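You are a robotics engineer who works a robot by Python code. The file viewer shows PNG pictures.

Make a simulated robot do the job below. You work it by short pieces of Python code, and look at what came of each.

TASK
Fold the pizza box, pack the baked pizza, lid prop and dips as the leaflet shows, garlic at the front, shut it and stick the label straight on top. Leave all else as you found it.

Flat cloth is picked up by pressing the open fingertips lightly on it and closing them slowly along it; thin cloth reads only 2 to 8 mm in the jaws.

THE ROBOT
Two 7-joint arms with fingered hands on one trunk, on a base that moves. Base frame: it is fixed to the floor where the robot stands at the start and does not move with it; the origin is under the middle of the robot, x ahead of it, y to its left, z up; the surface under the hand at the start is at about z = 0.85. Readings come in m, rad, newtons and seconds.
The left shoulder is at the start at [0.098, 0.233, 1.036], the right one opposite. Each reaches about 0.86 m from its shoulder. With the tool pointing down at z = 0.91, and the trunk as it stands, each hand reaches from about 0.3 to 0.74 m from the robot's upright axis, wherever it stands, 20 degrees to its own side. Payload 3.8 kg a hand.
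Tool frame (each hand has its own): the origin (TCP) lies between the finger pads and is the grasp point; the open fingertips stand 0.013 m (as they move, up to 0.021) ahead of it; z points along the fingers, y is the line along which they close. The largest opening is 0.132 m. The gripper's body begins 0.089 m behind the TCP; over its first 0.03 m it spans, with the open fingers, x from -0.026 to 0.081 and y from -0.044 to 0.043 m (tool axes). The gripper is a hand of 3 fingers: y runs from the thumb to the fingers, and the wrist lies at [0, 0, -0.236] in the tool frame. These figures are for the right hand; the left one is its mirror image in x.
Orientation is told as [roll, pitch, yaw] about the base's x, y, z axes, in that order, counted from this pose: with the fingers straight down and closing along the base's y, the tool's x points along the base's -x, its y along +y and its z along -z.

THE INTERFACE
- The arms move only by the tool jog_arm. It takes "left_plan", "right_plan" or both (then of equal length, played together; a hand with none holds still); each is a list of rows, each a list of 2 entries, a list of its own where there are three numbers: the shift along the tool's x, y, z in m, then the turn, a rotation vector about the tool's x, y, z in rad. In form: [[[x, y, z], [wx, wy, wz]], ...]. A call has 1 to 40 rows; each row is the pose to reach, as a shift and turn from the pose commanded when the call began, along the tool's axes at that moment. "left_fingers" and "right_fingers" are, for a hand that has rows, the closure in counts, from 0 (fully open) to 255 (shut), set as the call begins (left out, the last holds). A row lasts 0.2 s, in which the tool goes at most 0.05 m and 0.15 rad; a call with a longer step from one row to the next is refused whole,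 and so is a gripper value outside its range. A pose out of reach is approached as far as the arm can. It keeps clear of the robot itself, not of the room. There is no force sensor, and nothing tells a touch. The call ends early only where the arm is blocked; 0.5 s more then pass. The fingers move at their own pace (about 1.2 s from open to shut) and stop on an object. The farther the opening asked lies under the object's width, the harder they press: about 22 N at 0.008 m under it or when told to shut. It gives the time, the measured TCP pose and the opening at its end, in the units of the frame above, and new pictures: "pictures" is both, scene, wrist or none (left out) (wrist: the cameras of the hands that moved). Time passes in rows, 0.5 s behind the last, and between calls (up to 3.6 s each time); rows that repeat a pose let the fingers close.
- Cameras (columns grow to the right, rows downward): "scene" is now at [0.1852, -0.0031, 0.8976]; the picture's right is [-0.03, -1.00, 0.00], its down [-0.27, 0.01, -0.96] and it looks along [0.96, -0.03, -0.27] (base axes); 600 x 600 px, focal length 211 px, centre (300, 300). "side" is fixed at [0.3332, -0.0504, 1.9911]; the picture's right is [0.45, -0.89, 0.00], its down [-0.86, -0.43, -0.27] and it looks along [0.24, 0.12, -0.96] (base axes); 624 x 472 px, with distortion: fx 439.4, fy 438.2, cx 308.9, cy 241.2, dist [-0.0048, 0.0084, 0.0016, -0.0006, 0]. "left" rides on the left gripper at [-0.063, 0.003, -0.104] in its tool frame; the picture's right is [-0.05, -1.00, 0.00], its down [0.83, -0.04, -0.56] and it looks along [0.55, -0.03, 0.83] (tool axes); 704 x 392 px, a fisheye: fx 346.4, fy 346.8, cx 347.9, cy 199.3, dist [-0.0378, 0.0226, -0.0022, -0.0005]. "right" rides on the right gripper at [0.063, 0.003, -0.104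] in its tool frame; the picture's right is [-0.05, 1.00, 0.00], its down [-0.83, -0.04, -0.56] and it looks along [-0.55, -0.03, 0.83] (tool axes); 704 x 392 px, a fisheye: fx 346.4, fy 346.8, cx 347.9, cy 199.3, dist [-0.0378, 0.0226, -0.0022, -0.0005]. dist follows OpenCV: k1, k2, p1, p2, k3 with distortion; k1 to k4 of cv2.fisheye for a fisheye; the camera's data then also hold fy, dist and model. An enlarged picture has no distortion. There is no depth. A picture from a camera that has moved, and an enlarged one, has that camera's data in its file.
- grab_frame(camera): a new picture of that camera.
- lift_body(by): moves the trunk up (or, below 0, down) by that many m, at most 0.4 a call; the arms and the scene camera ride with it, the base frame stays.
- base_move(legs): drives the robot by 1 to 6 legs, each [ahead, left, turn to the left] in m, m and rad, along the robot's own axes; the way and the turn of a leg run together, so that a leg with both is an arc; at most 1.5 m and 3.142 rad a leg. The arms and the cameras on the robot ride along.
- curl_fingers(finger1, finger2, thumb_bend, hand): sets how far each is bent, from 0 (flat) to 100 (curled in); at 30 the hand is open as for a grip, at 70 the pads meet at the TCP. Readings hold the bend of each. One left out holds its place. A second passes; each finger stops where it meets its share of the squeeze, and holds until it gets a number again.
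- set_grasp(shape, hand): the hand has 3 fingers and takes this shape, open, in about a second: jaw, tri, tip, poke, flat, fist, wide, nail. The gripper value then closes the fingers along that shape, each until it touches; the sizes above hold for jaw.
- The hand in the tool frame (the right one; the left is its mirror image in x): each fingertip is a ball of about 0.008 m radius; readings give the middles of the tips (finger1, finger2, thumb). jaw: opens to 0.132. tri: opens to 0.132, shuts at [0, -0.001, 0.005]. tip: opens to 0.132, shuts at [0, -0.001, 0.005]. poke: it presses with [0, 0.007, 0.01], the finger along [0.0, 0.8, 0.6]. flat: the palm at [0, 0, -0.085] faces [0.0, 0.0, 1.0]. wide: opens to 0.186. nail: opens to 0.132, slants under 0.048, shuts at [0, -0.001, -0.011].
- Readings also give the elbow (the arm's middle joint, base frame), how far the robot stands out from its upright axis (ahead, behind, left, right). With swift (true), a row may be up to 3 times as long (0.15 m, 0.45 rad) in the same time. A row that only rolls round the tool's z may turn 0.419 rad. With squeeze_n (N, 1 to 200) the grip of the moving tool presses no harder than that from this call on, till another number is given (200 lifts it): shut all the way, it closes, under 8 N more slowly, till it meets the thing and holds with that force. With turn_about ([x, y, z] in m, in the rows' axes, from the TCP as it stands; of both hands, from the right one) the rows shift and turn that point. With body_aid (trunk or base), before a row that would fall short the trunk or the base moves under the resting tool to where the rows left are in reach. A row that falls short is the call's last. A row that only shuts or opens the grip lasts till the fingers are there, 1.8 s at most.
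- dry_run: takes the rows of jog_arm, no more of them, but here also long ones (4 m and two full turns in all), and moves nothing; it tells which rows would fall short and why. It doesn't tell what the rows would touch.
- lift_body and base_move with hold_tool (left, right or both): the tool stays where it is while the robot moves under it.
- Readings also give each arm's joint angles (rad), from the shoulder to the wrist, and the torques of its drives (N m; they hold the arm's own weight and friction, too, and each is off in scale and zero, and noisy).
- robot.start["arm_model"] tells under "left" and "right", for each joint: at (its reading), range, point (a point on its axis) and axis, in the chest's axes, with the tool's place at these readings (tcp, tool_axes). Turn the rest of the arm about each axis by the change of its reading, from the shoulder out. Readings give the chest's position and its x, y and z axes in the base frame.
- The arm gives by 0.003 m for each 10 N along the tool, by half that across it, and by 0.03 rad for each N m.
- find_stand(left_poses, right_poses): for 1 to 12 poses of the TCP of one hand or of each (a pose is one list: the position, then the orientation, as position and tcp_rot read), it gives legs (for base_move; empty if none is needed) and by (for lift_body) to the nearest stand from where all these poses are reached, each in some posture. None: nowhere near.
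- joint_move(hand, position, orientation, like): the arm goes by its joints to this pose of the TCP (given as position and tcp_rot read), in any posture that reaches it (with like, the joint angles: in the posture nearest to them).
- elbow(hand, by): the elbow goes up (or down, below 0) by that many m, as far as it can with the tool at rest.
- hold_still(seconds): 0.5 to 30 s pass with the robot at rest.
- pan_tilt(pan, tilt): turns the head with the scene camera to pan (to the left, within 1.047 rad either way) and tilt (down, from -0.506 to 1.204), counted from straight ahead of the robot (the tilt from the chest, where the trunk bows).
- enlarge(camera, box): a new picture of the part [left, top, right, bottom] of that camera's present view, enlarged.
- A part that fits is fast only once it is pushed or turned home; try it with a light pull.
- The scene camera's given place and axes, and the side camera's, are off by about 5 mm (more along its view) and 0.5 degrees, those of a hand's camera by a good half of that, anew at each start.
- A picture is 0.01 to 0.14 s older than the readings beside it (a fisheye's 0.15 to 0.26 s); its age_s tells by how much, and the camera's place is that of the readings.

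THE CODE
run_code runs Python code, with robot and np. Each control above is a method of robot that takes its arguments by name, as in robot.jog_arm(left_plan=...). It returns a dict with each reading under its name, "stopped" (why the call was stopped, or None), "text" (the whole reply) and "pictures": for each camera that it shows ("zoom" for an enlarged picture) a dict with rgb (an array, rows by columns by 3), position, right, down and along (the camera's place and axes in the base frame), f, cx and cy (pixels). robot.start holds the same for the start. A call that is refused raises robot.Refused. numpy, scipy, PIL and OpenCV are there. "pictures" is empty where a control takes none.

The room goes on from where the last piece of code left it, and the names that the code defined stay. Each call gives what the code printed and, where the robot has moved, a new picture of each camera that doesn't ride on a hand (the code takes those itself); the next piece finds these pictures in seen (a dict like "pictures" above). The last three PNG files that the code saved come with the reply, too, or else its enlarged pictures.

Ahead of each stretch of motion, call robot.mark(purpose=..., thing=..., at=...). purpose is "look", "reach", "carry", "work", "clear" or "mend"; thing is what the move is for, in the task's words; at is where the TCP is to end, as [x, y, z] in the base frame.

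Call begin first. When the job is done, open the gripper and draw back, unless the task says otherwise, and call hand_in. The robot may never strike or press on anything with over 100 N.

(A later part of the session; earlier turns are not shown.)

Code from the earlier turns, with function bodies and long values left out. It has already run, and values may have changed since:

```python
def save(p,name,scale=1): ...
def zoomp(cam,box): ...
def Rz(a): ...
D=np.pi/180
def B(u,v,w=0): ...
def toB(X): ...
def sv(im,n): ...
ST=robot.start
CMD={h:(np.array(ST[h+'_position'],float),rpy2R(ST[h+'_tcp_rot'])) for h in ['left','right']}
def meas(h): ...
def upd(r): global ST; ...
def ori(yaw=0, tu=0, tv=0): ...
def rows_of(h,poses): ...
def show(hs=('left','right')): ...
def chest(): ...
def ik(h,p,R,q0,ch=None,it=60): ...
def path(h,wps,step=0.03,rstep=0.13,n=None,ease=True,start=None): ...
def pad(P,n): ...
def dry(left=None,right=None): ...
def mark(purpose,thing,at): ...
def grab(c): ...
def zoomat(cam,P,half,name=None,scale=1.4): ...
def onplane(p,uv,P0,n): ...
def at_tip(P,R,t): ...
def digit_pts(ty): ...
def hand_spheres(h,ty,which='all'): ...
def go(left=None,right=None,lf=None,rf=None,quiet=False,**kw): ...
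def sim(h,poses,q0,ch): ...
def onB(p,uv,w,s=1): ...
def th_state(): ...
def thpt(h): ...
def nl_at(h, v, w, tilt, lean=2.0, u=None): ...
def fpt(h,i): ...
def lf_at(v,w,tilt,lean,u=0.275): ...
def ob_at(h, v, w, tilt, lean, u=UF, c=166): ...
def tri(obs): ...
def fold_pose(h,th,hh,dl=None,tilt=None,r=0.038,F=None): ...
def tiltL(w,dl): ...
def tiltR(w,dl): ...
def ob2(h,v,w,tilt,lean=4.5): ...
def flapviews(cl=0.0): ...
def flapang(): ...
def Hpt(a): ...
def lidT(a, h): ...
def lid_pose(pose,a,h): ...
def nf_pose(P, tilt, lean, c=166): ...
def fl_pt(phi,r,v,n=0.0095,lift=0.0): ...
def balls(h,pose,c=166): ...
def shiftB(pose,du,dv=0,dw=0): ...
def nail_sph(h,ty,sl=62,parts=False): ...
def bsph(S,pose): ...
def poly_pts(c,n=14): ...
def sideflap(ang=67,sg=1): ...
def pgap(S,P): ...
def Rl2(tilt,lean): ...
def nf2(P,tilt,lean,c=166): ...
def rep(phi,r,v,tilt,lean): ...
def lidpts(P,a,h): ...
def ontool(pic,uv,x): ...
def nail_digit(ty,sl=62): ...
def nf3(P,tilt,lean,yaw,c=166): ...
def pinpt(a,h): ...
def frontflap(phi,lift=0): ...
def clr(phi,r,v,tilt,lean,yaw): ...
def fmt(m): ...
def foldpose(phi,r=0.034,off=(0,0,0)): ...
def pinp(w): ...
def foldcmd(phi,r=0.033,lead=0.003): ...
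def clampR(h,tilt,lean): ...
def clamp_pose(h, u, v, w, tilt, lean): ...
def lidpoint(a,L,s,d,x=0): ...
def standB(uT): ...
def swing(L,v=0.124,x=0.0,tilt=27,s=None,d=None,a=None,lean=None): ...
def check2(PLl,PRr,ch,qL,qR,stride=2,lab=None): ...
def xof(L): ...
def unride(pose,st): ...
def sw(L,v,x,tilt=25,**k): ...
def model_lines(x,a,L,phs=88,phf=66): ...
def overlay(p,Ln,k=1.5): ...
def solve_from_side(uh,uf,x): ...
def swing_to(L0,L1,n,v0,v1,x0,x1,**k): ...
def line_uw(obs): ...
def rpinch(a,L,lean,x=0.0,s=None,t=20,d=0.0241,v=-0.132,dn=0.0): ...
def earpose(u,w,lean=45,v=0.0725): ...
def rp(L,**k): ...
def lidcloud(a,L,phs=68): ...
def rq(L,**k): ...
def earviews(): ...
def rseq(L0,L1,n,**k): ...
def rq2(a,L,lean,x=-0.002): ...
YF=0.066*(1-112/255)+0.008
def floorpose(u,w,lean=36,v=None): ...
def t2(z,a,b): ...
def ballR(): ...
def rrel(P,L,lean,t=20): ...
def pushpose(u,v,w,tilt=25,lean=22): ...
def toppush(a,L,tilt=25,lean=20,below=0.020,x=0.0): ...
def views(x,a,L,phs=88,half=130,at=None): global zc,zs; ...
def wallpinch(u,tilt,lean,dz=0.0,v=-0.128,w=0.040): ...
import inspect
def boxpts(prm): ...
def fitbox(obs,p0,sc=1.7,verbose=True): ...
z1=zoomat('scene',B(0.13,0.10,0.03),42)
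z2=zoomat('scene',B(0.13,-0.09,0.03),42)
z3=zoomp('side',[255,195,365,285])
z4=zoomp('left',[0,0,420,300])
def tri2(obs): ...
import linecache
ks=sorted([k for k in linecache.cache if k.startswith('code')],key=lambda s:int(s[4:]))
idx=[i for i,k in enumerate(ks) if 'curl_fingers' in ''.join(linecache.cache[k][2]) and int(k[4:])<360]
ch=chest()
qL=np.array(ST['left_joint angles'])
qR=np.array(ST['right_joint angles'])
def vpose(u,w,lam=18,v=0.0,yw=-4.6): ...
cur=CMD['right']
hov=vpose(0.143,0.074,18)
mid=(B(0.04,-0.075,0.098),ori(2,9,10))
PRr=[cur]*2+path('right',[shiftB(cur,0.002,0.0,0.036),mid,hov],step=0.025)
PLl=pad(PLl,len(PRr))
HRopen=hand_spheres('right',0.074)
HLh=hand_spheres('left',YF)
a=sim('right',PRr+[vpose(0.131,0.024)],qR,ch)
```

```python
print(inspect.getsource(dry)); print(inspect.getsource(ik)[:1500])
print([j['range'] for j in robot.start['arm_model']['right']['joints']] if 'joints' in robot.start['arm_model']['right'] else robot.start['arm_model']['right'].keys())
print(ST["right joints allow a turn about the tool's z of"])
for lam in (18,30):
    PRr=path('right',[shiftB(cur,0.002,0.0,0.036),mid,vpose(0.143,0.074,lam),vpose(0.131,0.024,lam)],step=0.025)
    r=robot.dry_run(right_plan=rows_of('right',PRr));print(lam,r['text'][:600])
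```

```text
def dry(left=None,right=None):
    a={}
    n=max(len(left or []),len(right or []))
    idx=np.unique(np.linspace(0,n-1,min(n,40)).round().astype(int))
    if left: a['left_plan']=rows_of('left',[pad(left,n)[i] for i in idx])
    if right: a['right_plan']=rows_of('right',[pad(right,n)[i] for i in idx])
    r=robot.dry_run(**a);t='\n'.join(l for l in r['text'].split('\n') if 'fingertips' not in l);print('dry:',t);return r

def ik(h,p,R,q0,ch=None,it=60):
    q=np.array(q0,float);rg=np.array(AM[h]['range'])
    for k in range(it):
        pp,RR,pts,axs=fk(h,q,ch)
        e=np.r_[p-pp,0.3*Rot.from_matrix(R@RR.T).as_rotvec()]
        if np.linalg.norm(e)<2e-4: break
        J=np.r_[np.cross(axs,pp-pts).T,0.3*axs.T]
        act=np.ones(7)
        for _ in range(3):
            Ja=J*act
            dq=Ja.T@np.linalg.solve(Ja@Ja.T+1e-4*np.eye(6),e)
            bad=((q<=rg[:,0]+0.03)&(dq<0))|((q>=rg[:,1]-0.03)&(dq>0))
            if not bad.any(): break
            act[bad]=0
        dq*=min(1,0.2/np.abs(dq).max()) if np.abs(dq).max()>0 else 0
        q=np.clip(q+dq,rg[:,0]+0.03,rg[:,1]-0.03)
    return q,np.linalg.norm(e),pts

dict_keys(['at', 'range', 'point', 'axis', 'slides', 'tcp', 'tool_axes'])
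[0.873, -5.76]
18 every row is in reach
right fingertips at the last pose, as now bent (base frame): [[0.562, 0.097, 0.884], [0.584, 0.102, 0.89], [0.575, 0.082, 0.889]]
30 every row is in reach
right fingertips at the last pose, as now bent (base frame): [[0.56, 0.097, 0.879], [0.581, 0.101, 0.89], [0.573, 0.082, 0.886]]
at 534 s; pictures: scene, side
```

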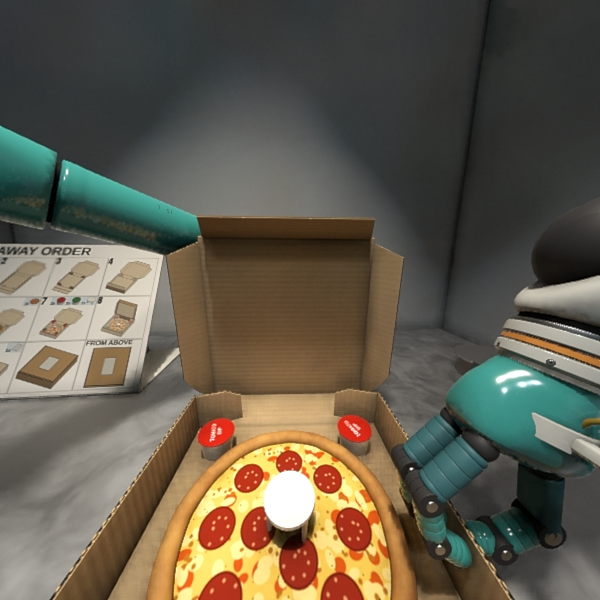

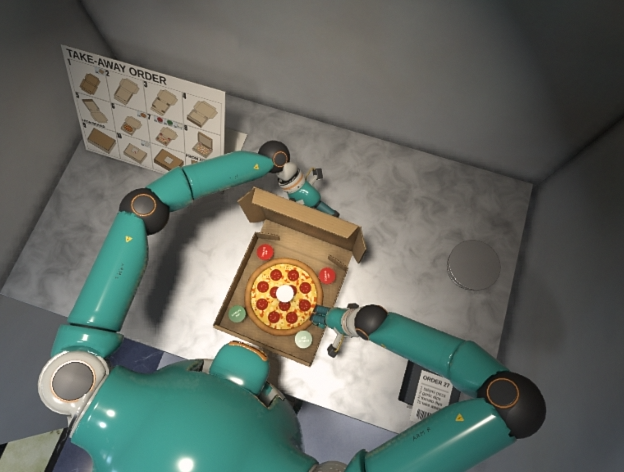

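```python
print([np.round(toB(np.array(t)+0),3) for t in []])
cur=CMD['left'];bl=toB(cur[0]+cur[1]@np.array([0.012,YF,0.005]));print(bl.round(4))
PL=path('left',[pushpose(bl[0]+0.009,bl[1]+0.001,0.051,44,-12.5),pushpose(0.194,-0.004,0.034,44,-14),pushpose(0.1935,0.0,0.021,44,-15)],n=9)
dry(left=PL)
mark('reach','pizza box back wall',PL[-1][0])
go(left=PL)
def rearviews():
    global z1,z2,z3,z4
    z1=zoomat('scene',B(0.13,0.10,0.03),42);z2=zoomat('scene',B(0.13,-0.09,0.03),42)
    sv(np.hstack([z1['rgb'],z2['rgb']]),'a.png')
    z3=zoomp('side',[255,195,365,285]);save(z3,'b.png',1.5)
    sv(np.vstack([grab('left')['rgb'],grab('right')['rgb']]),'c.png')
rearviews()
```

```text
[]
[ 0.1827 -0.0114  0.053 ]
dry: every row is in reach
left B [208.  -29.7  53. ] err [ 1.6  1.4 -0.5] roterr [-0.  -0.  -0.3] w 0.0738 elb [ 17. 268. 296.] q [ 1.54  0.5  -1.54  0.77 -0.59  1.22 -1.37]
    tips(B) [[219.1, -3.1, 15.9], [195.2, 1.1, 20.3], [206.7, -65.8, 82.6]] tq [20.12, 4.21, 3.3, 2.19, 0.26, 0.05, -0.25]
at 536 s; pictures: scene, side, a.png, b.png, c.png
```

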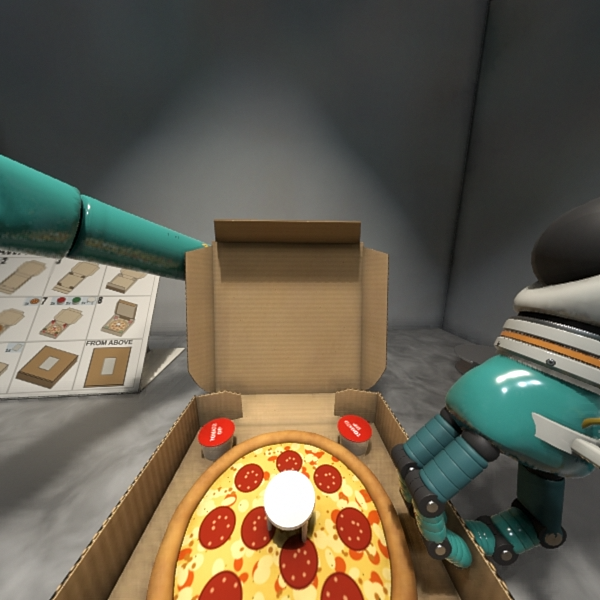

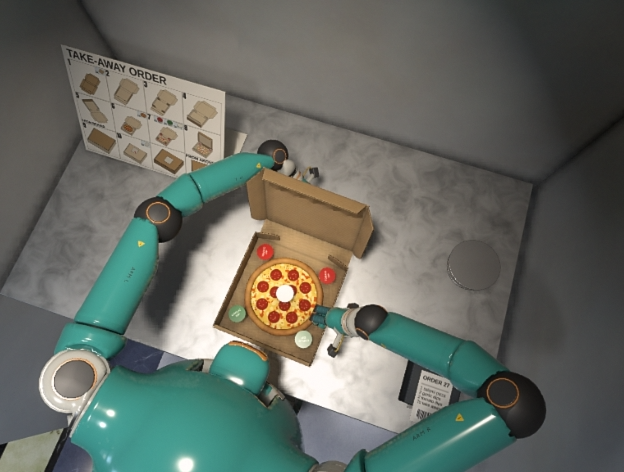

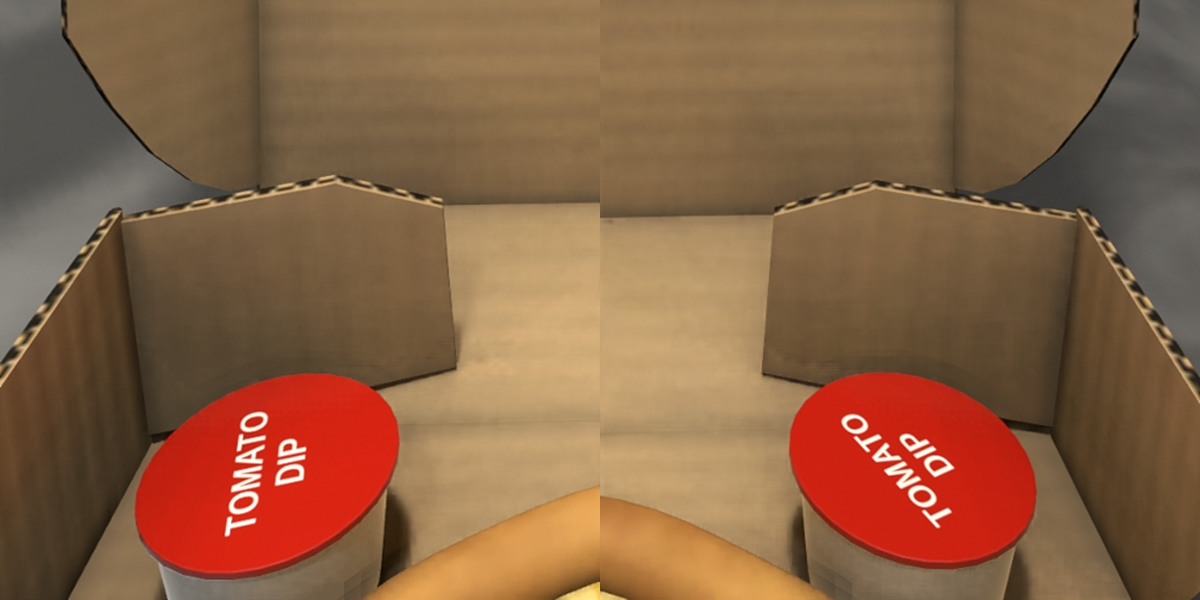

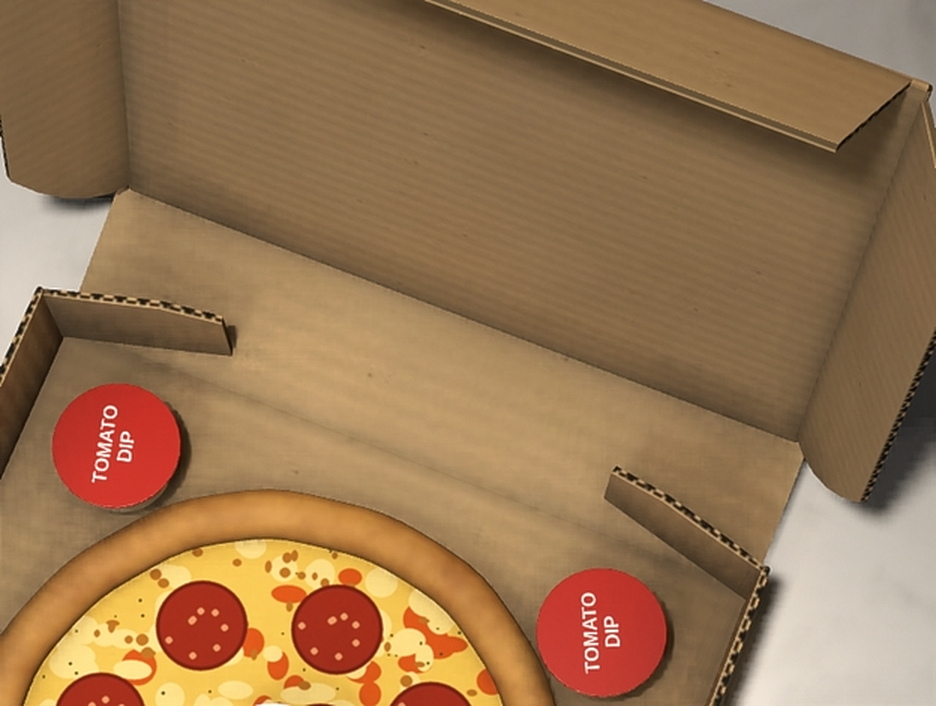

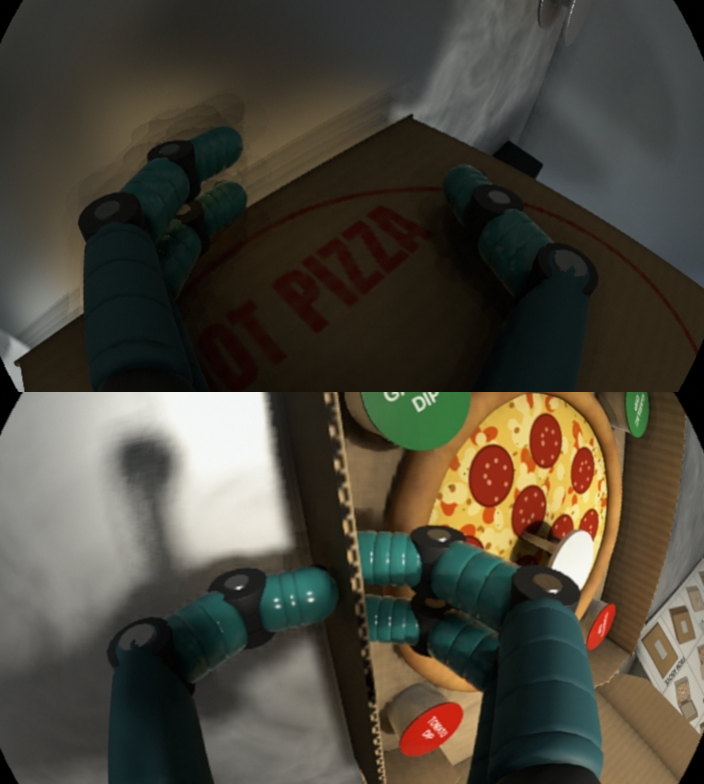

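```python
def vpose(u,w,lam=34,v=0.0,yw=4.6):
    R=ori(180,lam,0)@Rz(yw*D);return at_tip(B(u,v-0.0748,w),R,[0.012,0.074,0.005])
e=vpose(0.1365,0.0275);print([toB(e[0]+e[1]@np.array(t)).round(4) for t in ([0.012,0.074,0.005],[0,-0.075,0.004],[-0.012,0.035,0.012],[0.063,0,-0.104])])
ch=chest();qL=np.array(ST['left_joint angles']);qR=np.array(ST['right_joint angles'])
cur=CMD['right']
hov=vpose(0.144,0.078,34)
W=[shiftB(cur,0.002,0.0,0.040),(B(0.01,-0.10,0.105),ori(55,8,13)),(B(0.06,-0.05,0.108),ori(125,20,5)),vpose(0.125,0.092,32),hov]
PRr=[cur]*2+path('right',W,step=0.025,rstep=0.145);print(len(PRr))
check2(pad([CMD['left']],len(PRr)),PRr,ch,qL,qR,4)
LC=np.vstack(list(lidcloud(15,84,55).values()))
print([round(pgap(bsph(HRopen,p),LC)*1e3) for p in PRr])
print([round((bsph(HRopen,p)[:,2]-HRopen[:,3]).min()*1e3) for p in PRr])
for lam in (34,43):
  for aa in (26,50,70,90):
    for LL in range(75,135):
        LC=np.vstack(list(lidcloud(aa,LL,55).values()))
        if pgap(bsph(hand_spheres('right',0.074,'body'),vpose(0.1365,0.0275,lam)),LC)<0: print('blocked',lam,aa,LL);break
a=sim('right',PRr+[vpose(0.1365,0.0275),vpose(0.1365,0.0275,44)],qR,ch);print(a[-2][0].round(2),a[-1][0].round(2),a[-1][2].round(3))
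```

```text
[array([ 0.1365, -0.0748,  0.0275]), array([0.1359, 0.0747, 0.0283]), array([ 0.1232, -0.034 ,  0.0101]), array([ 0.1226, -0.0051,  0.1496])]
32
0 R e0.000 d0.335 [-0.12 -0.33  0.45] [ 1.9  1.1 -2.2  2.2 -1.4  0.5  2.8] | L e0.000 d0.603 [0.01 0.35 0.3 ] [ 1.5  0.5 -1.5  0.8 -0.6  1.2 -1.4] gap 0.180 body 0.103 minv -0.382 leaf 0.118
4 R e0.000 d0.324 [-0.13 -0.34  0.47] [ 2.   1.2 -2.1  2.3 -1.3  0.6  2.7] | L e0.000 d0.603 [0.01 0.35 0.3 ] [ 1.5  0.5 -1.5  0.8 -0.6  1.2 -1.4] gap 0.189 body 0.093 minv -0.391 leaf 0.118
8 R e0.000 d0.318 [-0.13 -0.32  0.49] [ 2.1  1.1 -2.1  2.3 -1.4  0.7  2.5] | L e0.000 d0.603 [0.01 0.35 0.3 ] [ 1.5  0.5 -1.5  0.8 -0.6  1.2 -1.4] gap 0.184 body 0.097 minv -0.376 leaf 0.118
12 R e0.000 d0.313 [-0.12 -0.3   0.5 ] [ 2.1  1.1 -2.   2.3 -1.5  0.7  2.2] | L e0.000 d0.603 [0.01 0.35 0.3 ] [ 1.5  0.5 -1.5  0.8 -0.6  1.2 -1.4] gap 0.129 body 0.095 minv -0.355 leaf 0.118
16 R e0.000 d0.327 [-0.1  -0.26  0.51] [ 2.2  0.9 -2.   2.2 -1.6  0.8  1.8] | L e0.000 d0.603 [0.01 0.35 0.3 ] [ 1.5  0.5 -1.5  0.8 -0.6  1.2 -1.4] gap 0.085 body 0.088 minv -0.314 leaf 0.118
20 R e0.000 d0.341 [-0.09 -0.22  0.52] [ 2.2  0.8 -2.   2.2 -1.7  0.8  1.4] | L e0.000 d0.603 [0.01 0.35 0.3 ] [ 1.5  0.5 -1.5  0.8 -0.6  1.2 -1.4] gap 0.078 body 0.082 minv -0.272 leaf 0.118
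24 R e0.000 d0.364 [-0.08 -0.17  0.52] [ 2.3  0.6 -2.1  2.1 -1.8  0.8  1. ] | L e0.000 d0.603 [0.01 0.35 0.3 ] [ 1.5  0.5 -1.5  0.8 -0.6  1.2 -1.4] gap 0.065 body 0.078 minv -0.219 leaf 0.118
28 R e0.000 d0.389 [-0.07 -0.12  0.52] [ 2.3  0.5 -2.1  2.  -1.9  0.8  0.7] | L e0.000 d0.603 [0.01 0.35 0.3 ] [ 1.5  0.5 -1.5  0.8 -0.6  1.2 -1.4] gap 0.065 body 0.076 minv -0.176 leaf 0.118
31 R e0.000 d0.410 [-0.06 -0.1   0.5 ] [ 2.3  0.4 -2.2  1.9 -2.   0.8  0.7] | L e0.000 d0.603 [0.01 0.35 0.3 ] [ 1.5  0.5 -1.5  0.8 -0.6  1.2 -1.4] gap 0.046 body 0.069 minv -0.170 leaf 0.118
[122, 122, 123, 124, 124, 124, 124, 125, 119, 108, 96, 84, 74, 66, 62, 61, 66, 74, 70, 67, 65, 63, 62, 61, 61, 60, 60, 58, 57, 54, 47, 32]
[-14, -14, 6, 23, 31, 39, 47, 54, 62, 69, 76, 82, 88, 87, 84, 81, 78, 76, 74, 73, 71, 70, 69, 69, 69, 70, 70, 70, 70, 70, 67, 56]
blocked 34 26 106
blocked 34 50 102
blocked 34 70 94
blocked 34 90 83
blocked 43 26 114
blocked 43 50 111
blocked 43 70 105
blocked 43 90 95
[ 2.15  0.33 -2.18  1.88 -2.12  0.85  0.78] [ 2.12  0.27 -2.21  1.94 -2.35  1.04  1.01] [-0.045 -0.077  0.447]
at 536 s; pictures: none, as the robot has not moved
```

```python
hov=vpose(0.143,0.080,34)
W=[shiftB(cur,0.002,0.0,0.042),(B(0.01,-0.10,0.108),ori(55,8,13)),(B(0.06,-0.05,0.110),ori(125,20,5)),vpose(0.122,0.094,32),hov]
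PRr=[cur]+path('right',W,step=0.03,rstep=0.147);print(len(PRr));dry(right=PRr)
mark('mend','rear ears of the pizza box',hov[0])
go(right=PRr,rf=0,quiet=True)
r=upd(robot.curl_fingers(hand='right',finger2=54));show(('right',));print(ST['right_bend'],ST['right_fingertips'])
rearviews()
```

```text
31
dry: every row is in reach
right B [134.6  -2.   80.9] err [-0.6 -1.9  0.1] roterr [ 0.1  0.  -0.2] w 0.1351 elb [ -37. -192.  503.] q [ 2.25  0.41 -2.15  1.92 -1.98  0.83  0.66]
    tips(B) [[142.1, -76.8, 80.3], [125.9, -37.0, 67.2], [142.1, 72.8, 80.8]] tq [13.3, 5.74, 3.79, -2.08, -0.37, 0.27, 0.0]
[30.0, 53.0, 30.0] [[0.0121, 0.074, 0.0047], [-0.0119, 0.0361, 0.0065], [-0.0001, -0.0751, 0.0043]]
at 547 s; pictures: scene, side, a.png, b.png, c.png
```

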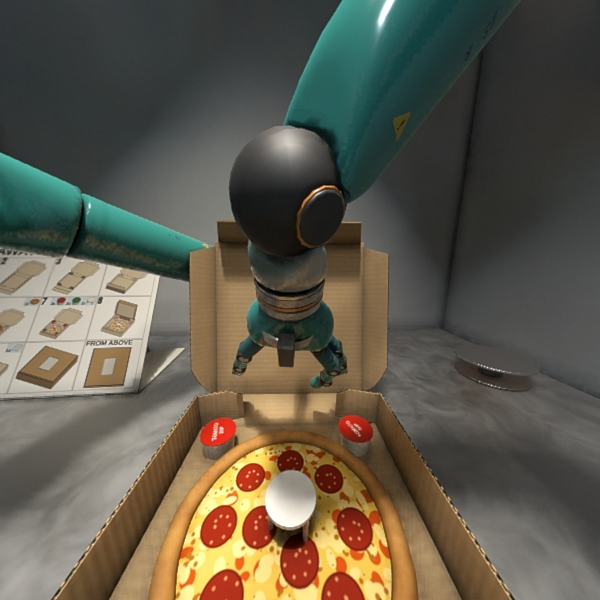

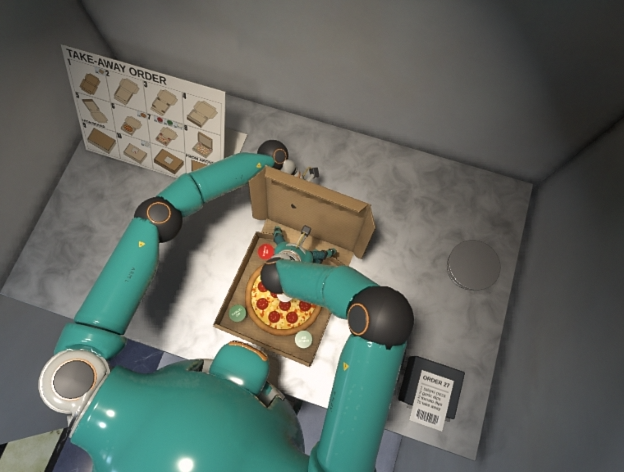

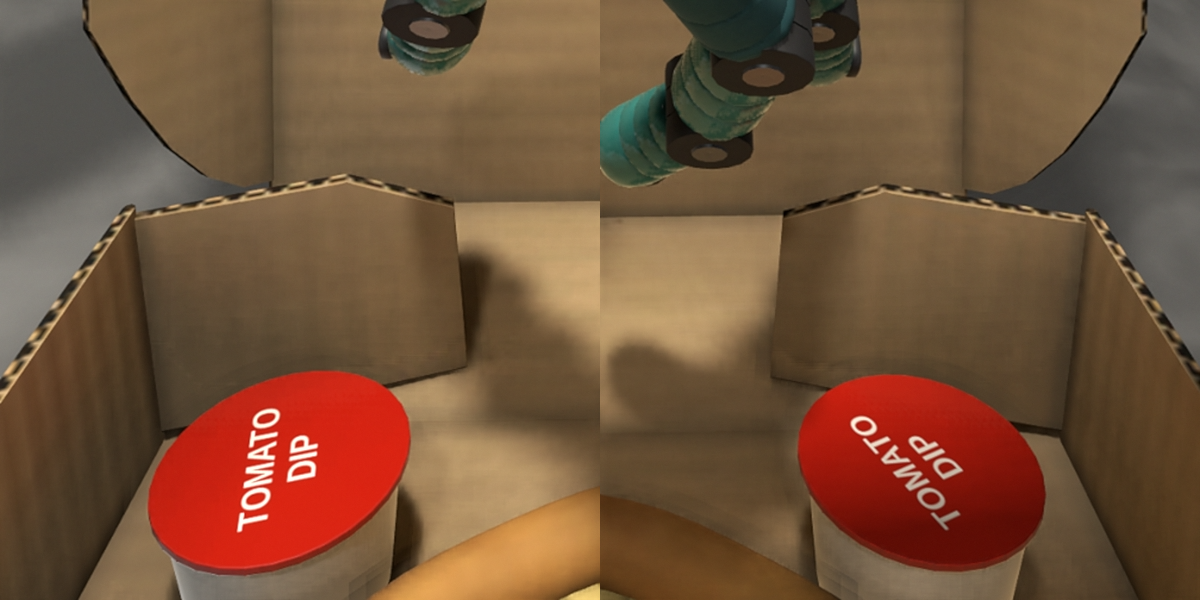

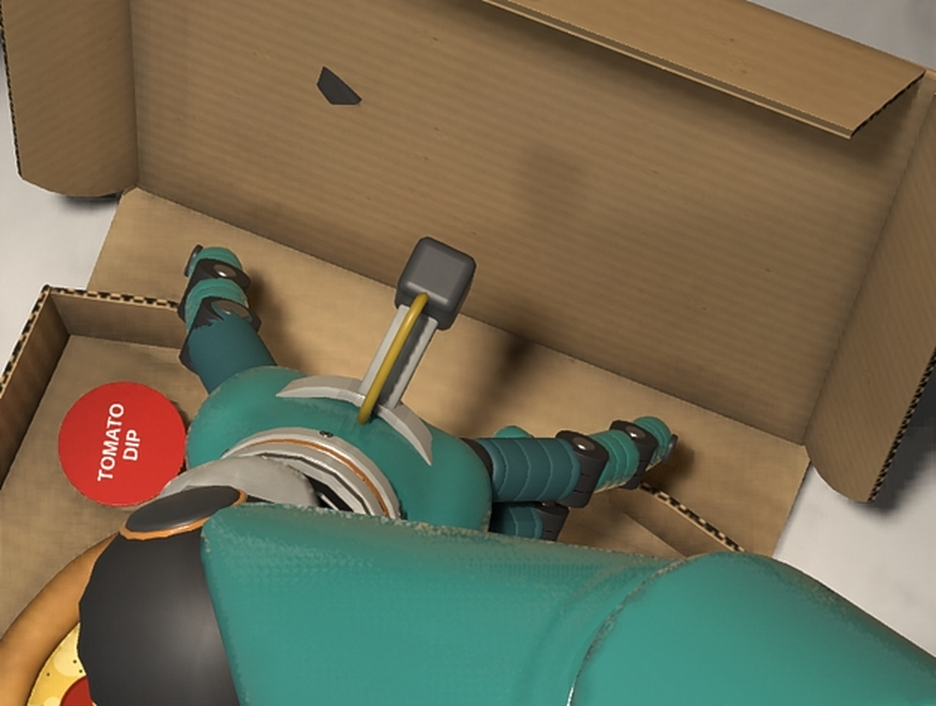

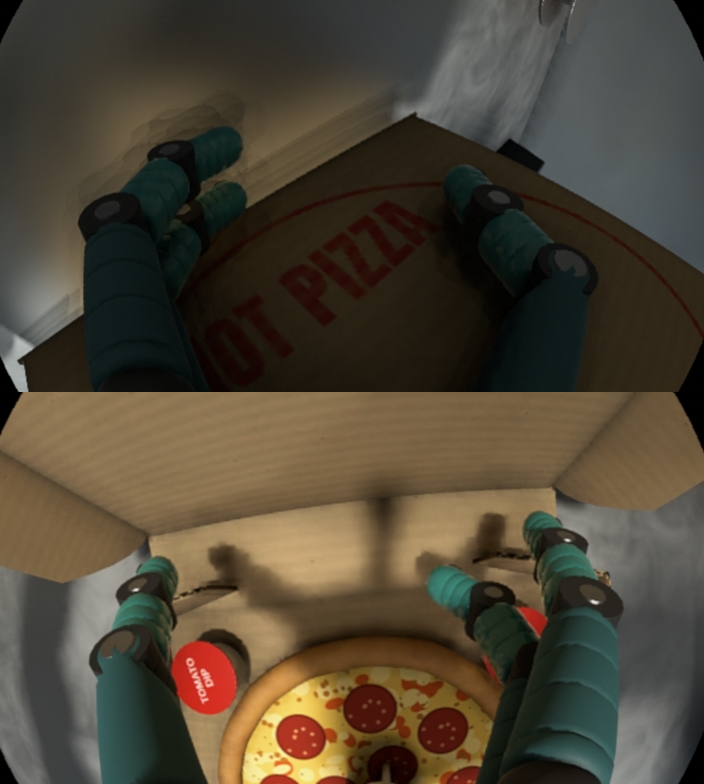

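```python
pr=grab('right');zr=zoomp('right',[400,80,660,340]);zl=zoomp('right',[80,100,340,360])
sv(np.hstack([zl['rgb'],zr['rgb']]),'a.png')
print([np.round(x,4) for x in digit_pts(0.074)],[np.round(x,4) for x in digit_pts(0.036)],[np.round(x,4) for x in digit_pts(0.012)])
p,R=meas('right')
for nm,uv,x in (('dj2',(490,198),-0.003),('dj1',(560,140),0.021),('m1',(590,203),0.022),('djT',(146,190),0.009),('mT',(115,255),0.010)):
    X=onplane(pr,np.array(uv),p+R[:,0]*x,R[:,0]);print(nm,(R.T@(X-p)).round(4))
```

```text
[array([ 0.027, -0.088]), array([ 0.0613, -0.047 ]), array([ 0.0697, -0.0151]), array([0.074, 0.005])] [array([ 0.027, -0.088]), array([ 0.0574, -0.044 ]), array([ 0.0449, -0.0134]), array([0.036, 0.005])] [array([ 0.027, -0.088]), array([ 0.0437, -0.0372]), array([ 0.0207, -0.0136]), array([0.012, 0.005])]
dj2 [-0.003   0.0512 -0.0084]
dj1 [ 0.021   0.0737 -0.0109]
m1 [ 0.022   0.0598 -0.0489]
djT [ 0.009  -0.0717 -0.0115]
mT [ 0.01   -0.063  -0.0475]
at 547 s; pictures: a.png
```

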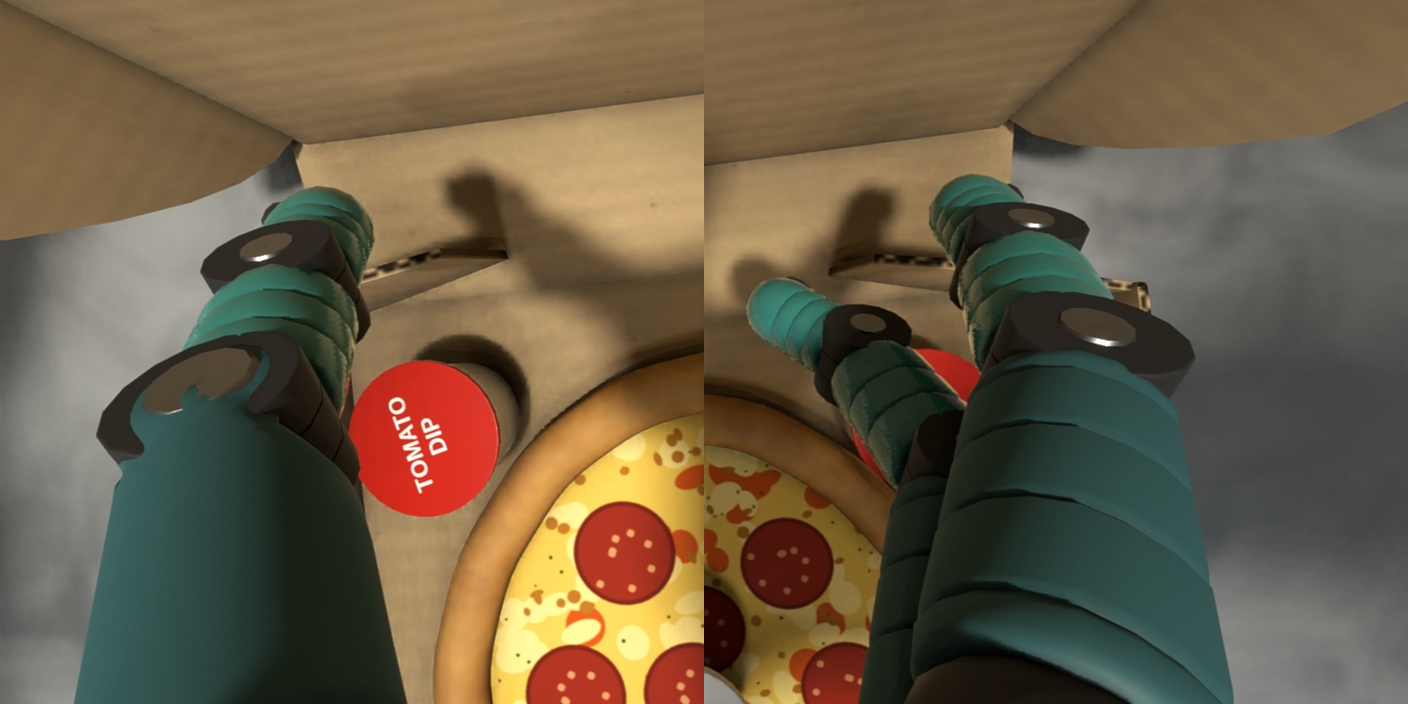

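```python
for nm,z,uv,w in (('L top',zl,(440,254),0.046),('L bot',zl,(507,256),0.0075),('R top',zr,(172,257),0.046),('R bot',zr,(126,271),0.0075),('H l',zl,(298,145),0.017),('H r',zr,(307,123),0.017),('crease',zl,(600,288),0.003),('wall end r',zr,(440,284),0.054),('dip l',zl,(424,438),0.031)):
    print(nm,onB(z,uv,w).round(4))
print('Hl',tri([(zl,np.array((298,145))),(z3,np.array((135,187))/1.5)]));print('Hr',tri([(zr,np.array((307,123))),(z3,np.array((808,445))/1.5)]))
print('earL',tri([(zl,np.array((440,254))),(z1,np.array((454,204)))]));print('earR',tri([(zr,np.array((172,257))),(z2,np.array((184,213)))]))
r=upd(robot.curl_fingers(hand='right',finger2=63));print(ST['right_bend'],ST['right_fingertips'])
```

```text
L top [0.1391 0.0702 0.046 ]
L bot [0.1387 0.0688 0.0075]
R top [ 0.139  -0.0722  0.046 ]
R bot [ 0.1388 -0.0712  0.0075]
H l [0.1792 0.1262 0.017 ]
H r [ 0.1789 -0.1302  0.017 ]
crease [0.1255 0.0418 0.003 ]
wall end r [ 0.1237 -0.1336  0.054 ]
dip l [0.0899 0.0883 0.031 ]
Hl (array([0.1774, 0.1202, 0.0253]), array([0.0004, 0.0004]))
Hr (array([ 0.1771, -0.1253,  0.0247]), array([0.0003, 0.0003]))
earL (array([0.1392, 0.0713, 0.0447]), array([0.0004, 0.0004]))
earR (array([ 0.1388, -0.0692,  0.0458]), array([0.0028, 0.0028]))
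[30.0, 63.0, 31.0] [[0.0121, 0.074, 0.0047], [-0.0124, 0.0203, 0.0061], [-0.0001, -0.0751, 0.0043]]
at 548 s; pictures: scene, side
```

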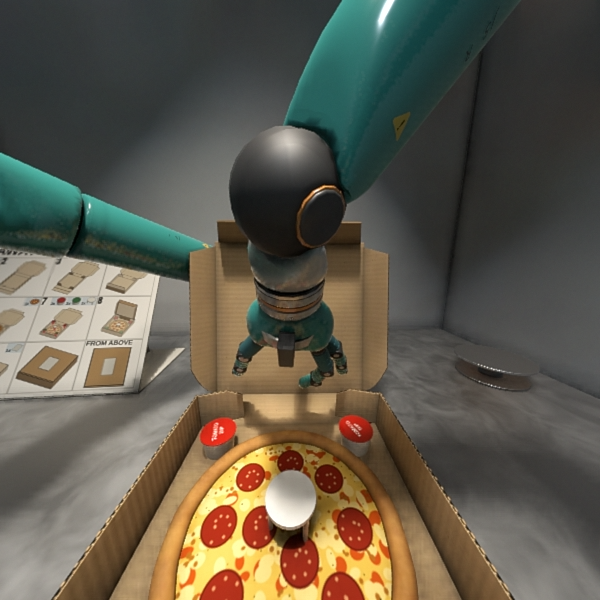

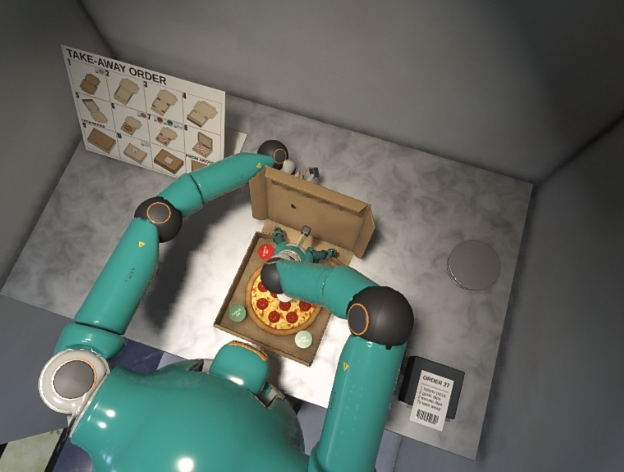

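```python
VC=0.001
PR=path('right',[vpose(0.1515,0.060,34,VC),vpose(0.151,0.046,34,VC),vpose(0.1435,0.035,34,VC),vpose(0.1362,0.0245,34,VC),vpose(0.136,0.0195,34,VC)],n=14)
mark('mend','rear ears of the pizza box',PR[-1][0])
go(right=PR);show(('left',))
def handzoom():
    global zl,zr
    zr=zoomp('right',[380,20,680,320]);zl=zoomp('right',[40,50,340,350]);sv(np.hstack([zl['rgb'],zr['rgb']]),'c.png')
rearviews();handzoom()
```

```text
right B [128.3  -0.7  24. ] err [ 0.1 -1.7  3.7] roterr [-0.2 -0.3 -0.3] w 0.1349 elb [ -17. -182.  457.] q [ 2.13  0.33 -2.17  1.88 -2.13  0.87  0.78]
    tips(B) [[136.7, -75.8, 23.1], [120.2, -18.6, 12.4], [136.0, 74.1, 23.5]] tq [9.86, 2.34, 3.28, 0.23, 0.57, -1.04, 0.1]
left B [207.  -30.3  52.3] err [ 0.6  0.9 -1.2] roterr [-0.  -0.  -0.4] w 0.0738 elb [ 17. 263. 298.] q [ 1.55  0.5  -1.56  0.77 -0.57  1.21 -1.38]
    tips(B) [[218.1, -3.6, 15.2], [194.2, 0.6, 19.6], [205.6, -66.3, 81.9]] tq [20.1, 5.09, 2.83, 1.96, 0.23, 0.05, -0.19]
at 551 s; pictures: scene, side, a.png, b.png, c.png
```

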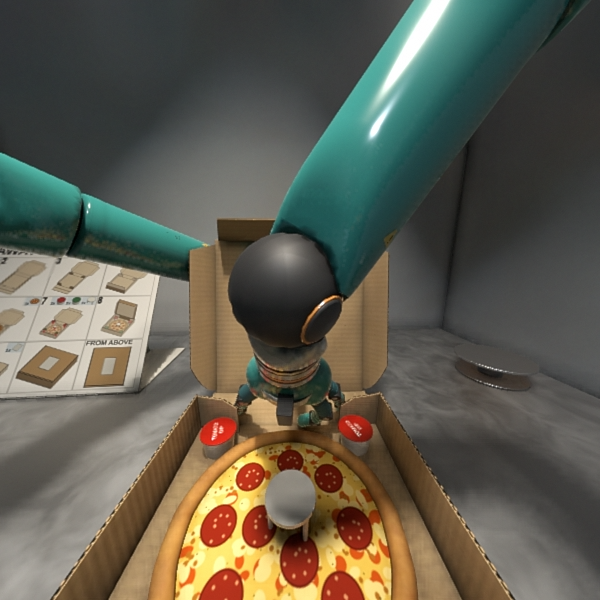

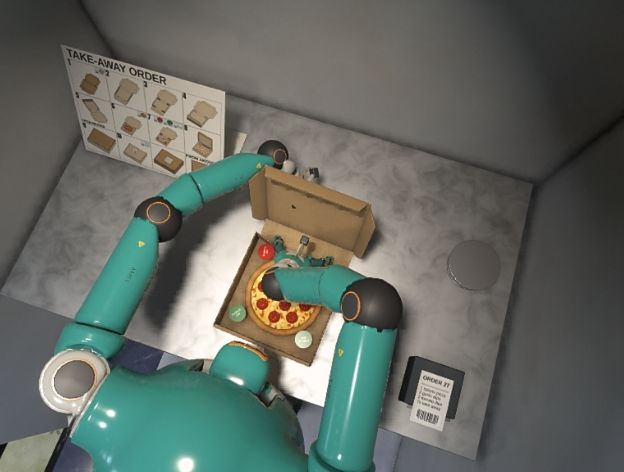

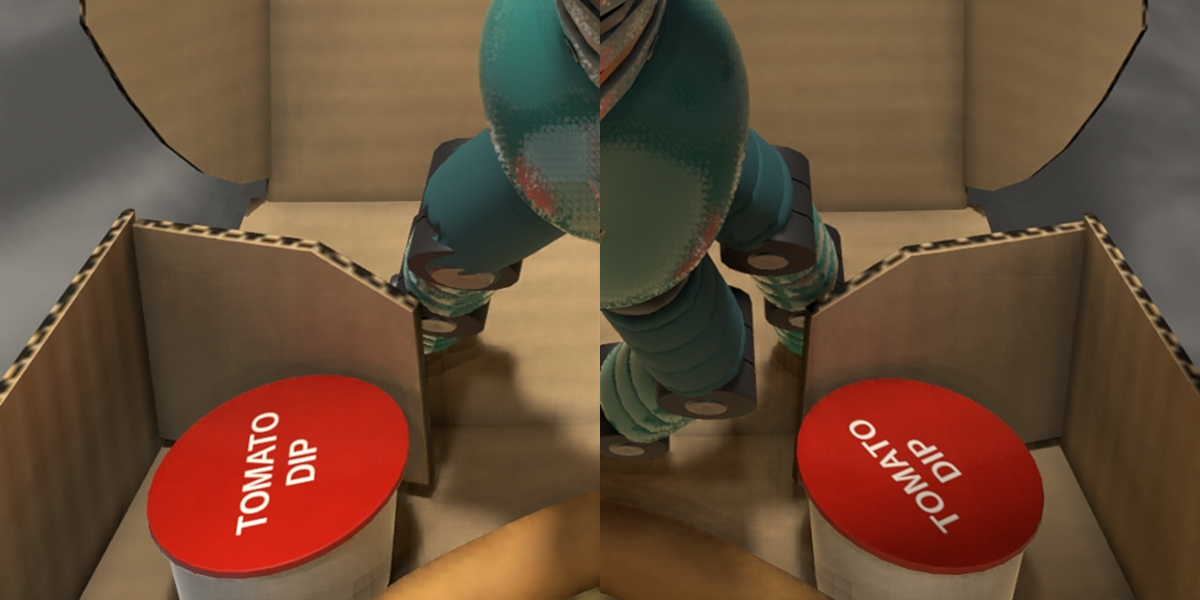

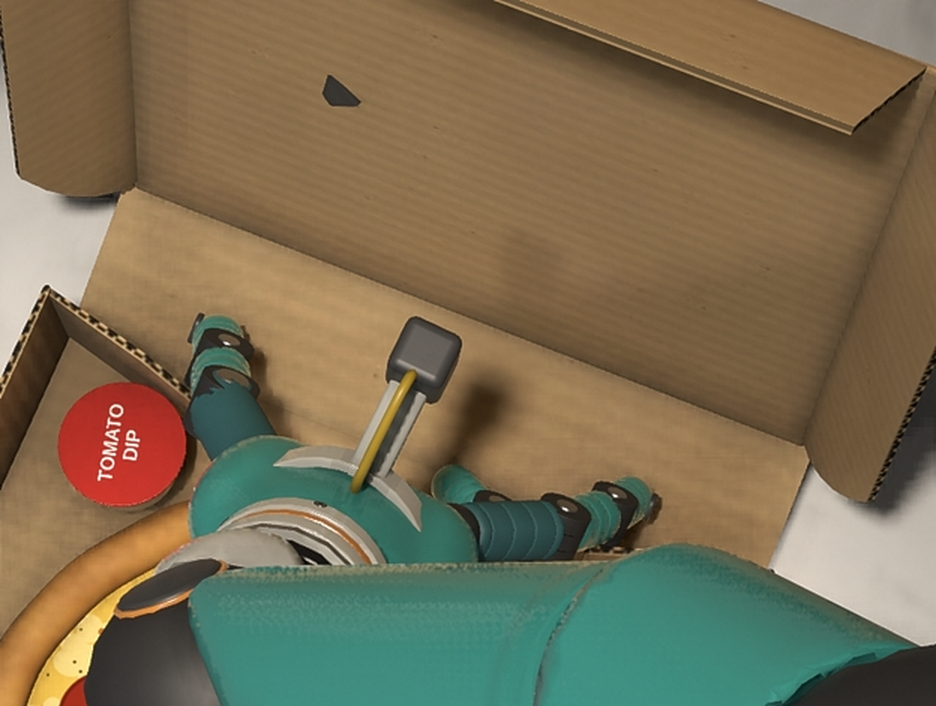

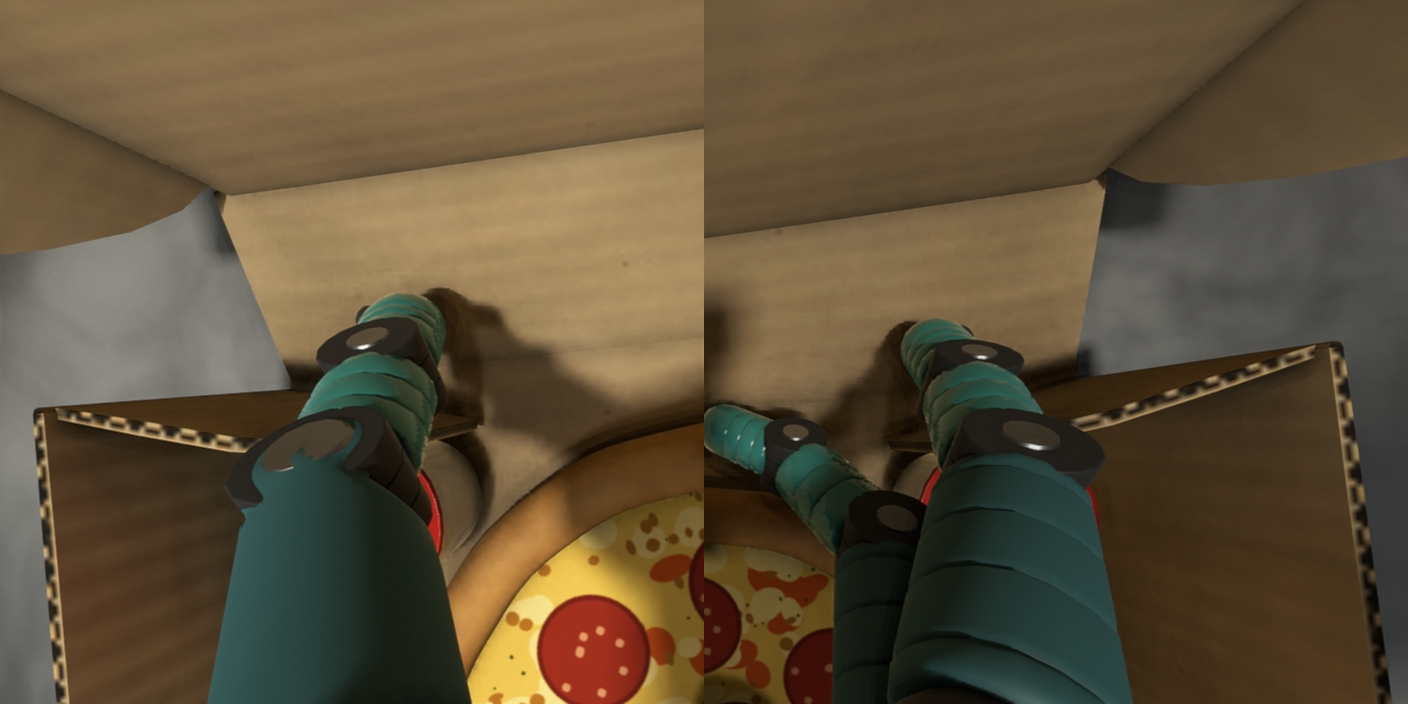

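```python
def Hx(a,uc=0.1265): return np.array([uc+0.054*np.cos(a*D),0.002+0.054*np.sin(a*D)])
def hp(a,du,dw,uc=0.1265,lean=-15,v=-0.008):
    H=Hx(a,uc);return pushpose(H[0]+du,v,H[1]+dw,44,lean)
W=[pushpose(0.1895,-0.004,0.0165,44,-15),hp(19,0.0075,-0.0025),hp(30,0.006,-0.0015),hp(43,0.005,-0.001)]
PL=path('left',W,n=13)
mark('work','pizza box back wall',PL[-1][0])
go(left=PL);show(('right',))
rearviews();handzoom()
```

```text
left B [184.3 -38.1  71.2] err [0.4 1.1 0.9] roterr [-0.  -0.3 -0.4] w 0.0741 elb [ 18. 291. 318.] q [ 1.58  0.6  -1.56  1.   -0.59  1.1  -1.28]
    tips(B) [[195.7, -11.4, 34.1], [171.4, -6.0, 38.6], [182.8, -74.1, 100.8]] tq [20.18, 4.54, 4.04, 2.3, 0.58, 0.57, -0.08]
right B [126.9  -0.1  24.1] err [-1.3 -1.   3.8] roterr [-0.3 -0.2 -0.1] w 0.1344 elb [ -20. -180.  457.] q [ 2.13  0.33 -2.17  1.88 -2.13  0.87  0.78]
    tips(B) [[135.7, -75.1, 23.2], [118.6, -18.9, 11.6], [134.4, 74.7, 23.5]] tq [9.89, 3.63, 3.23, -0.18, 0.26, -0.92, 0.11]
at 554 s; pictures: scene, side, a.png, b.png, c.png
```

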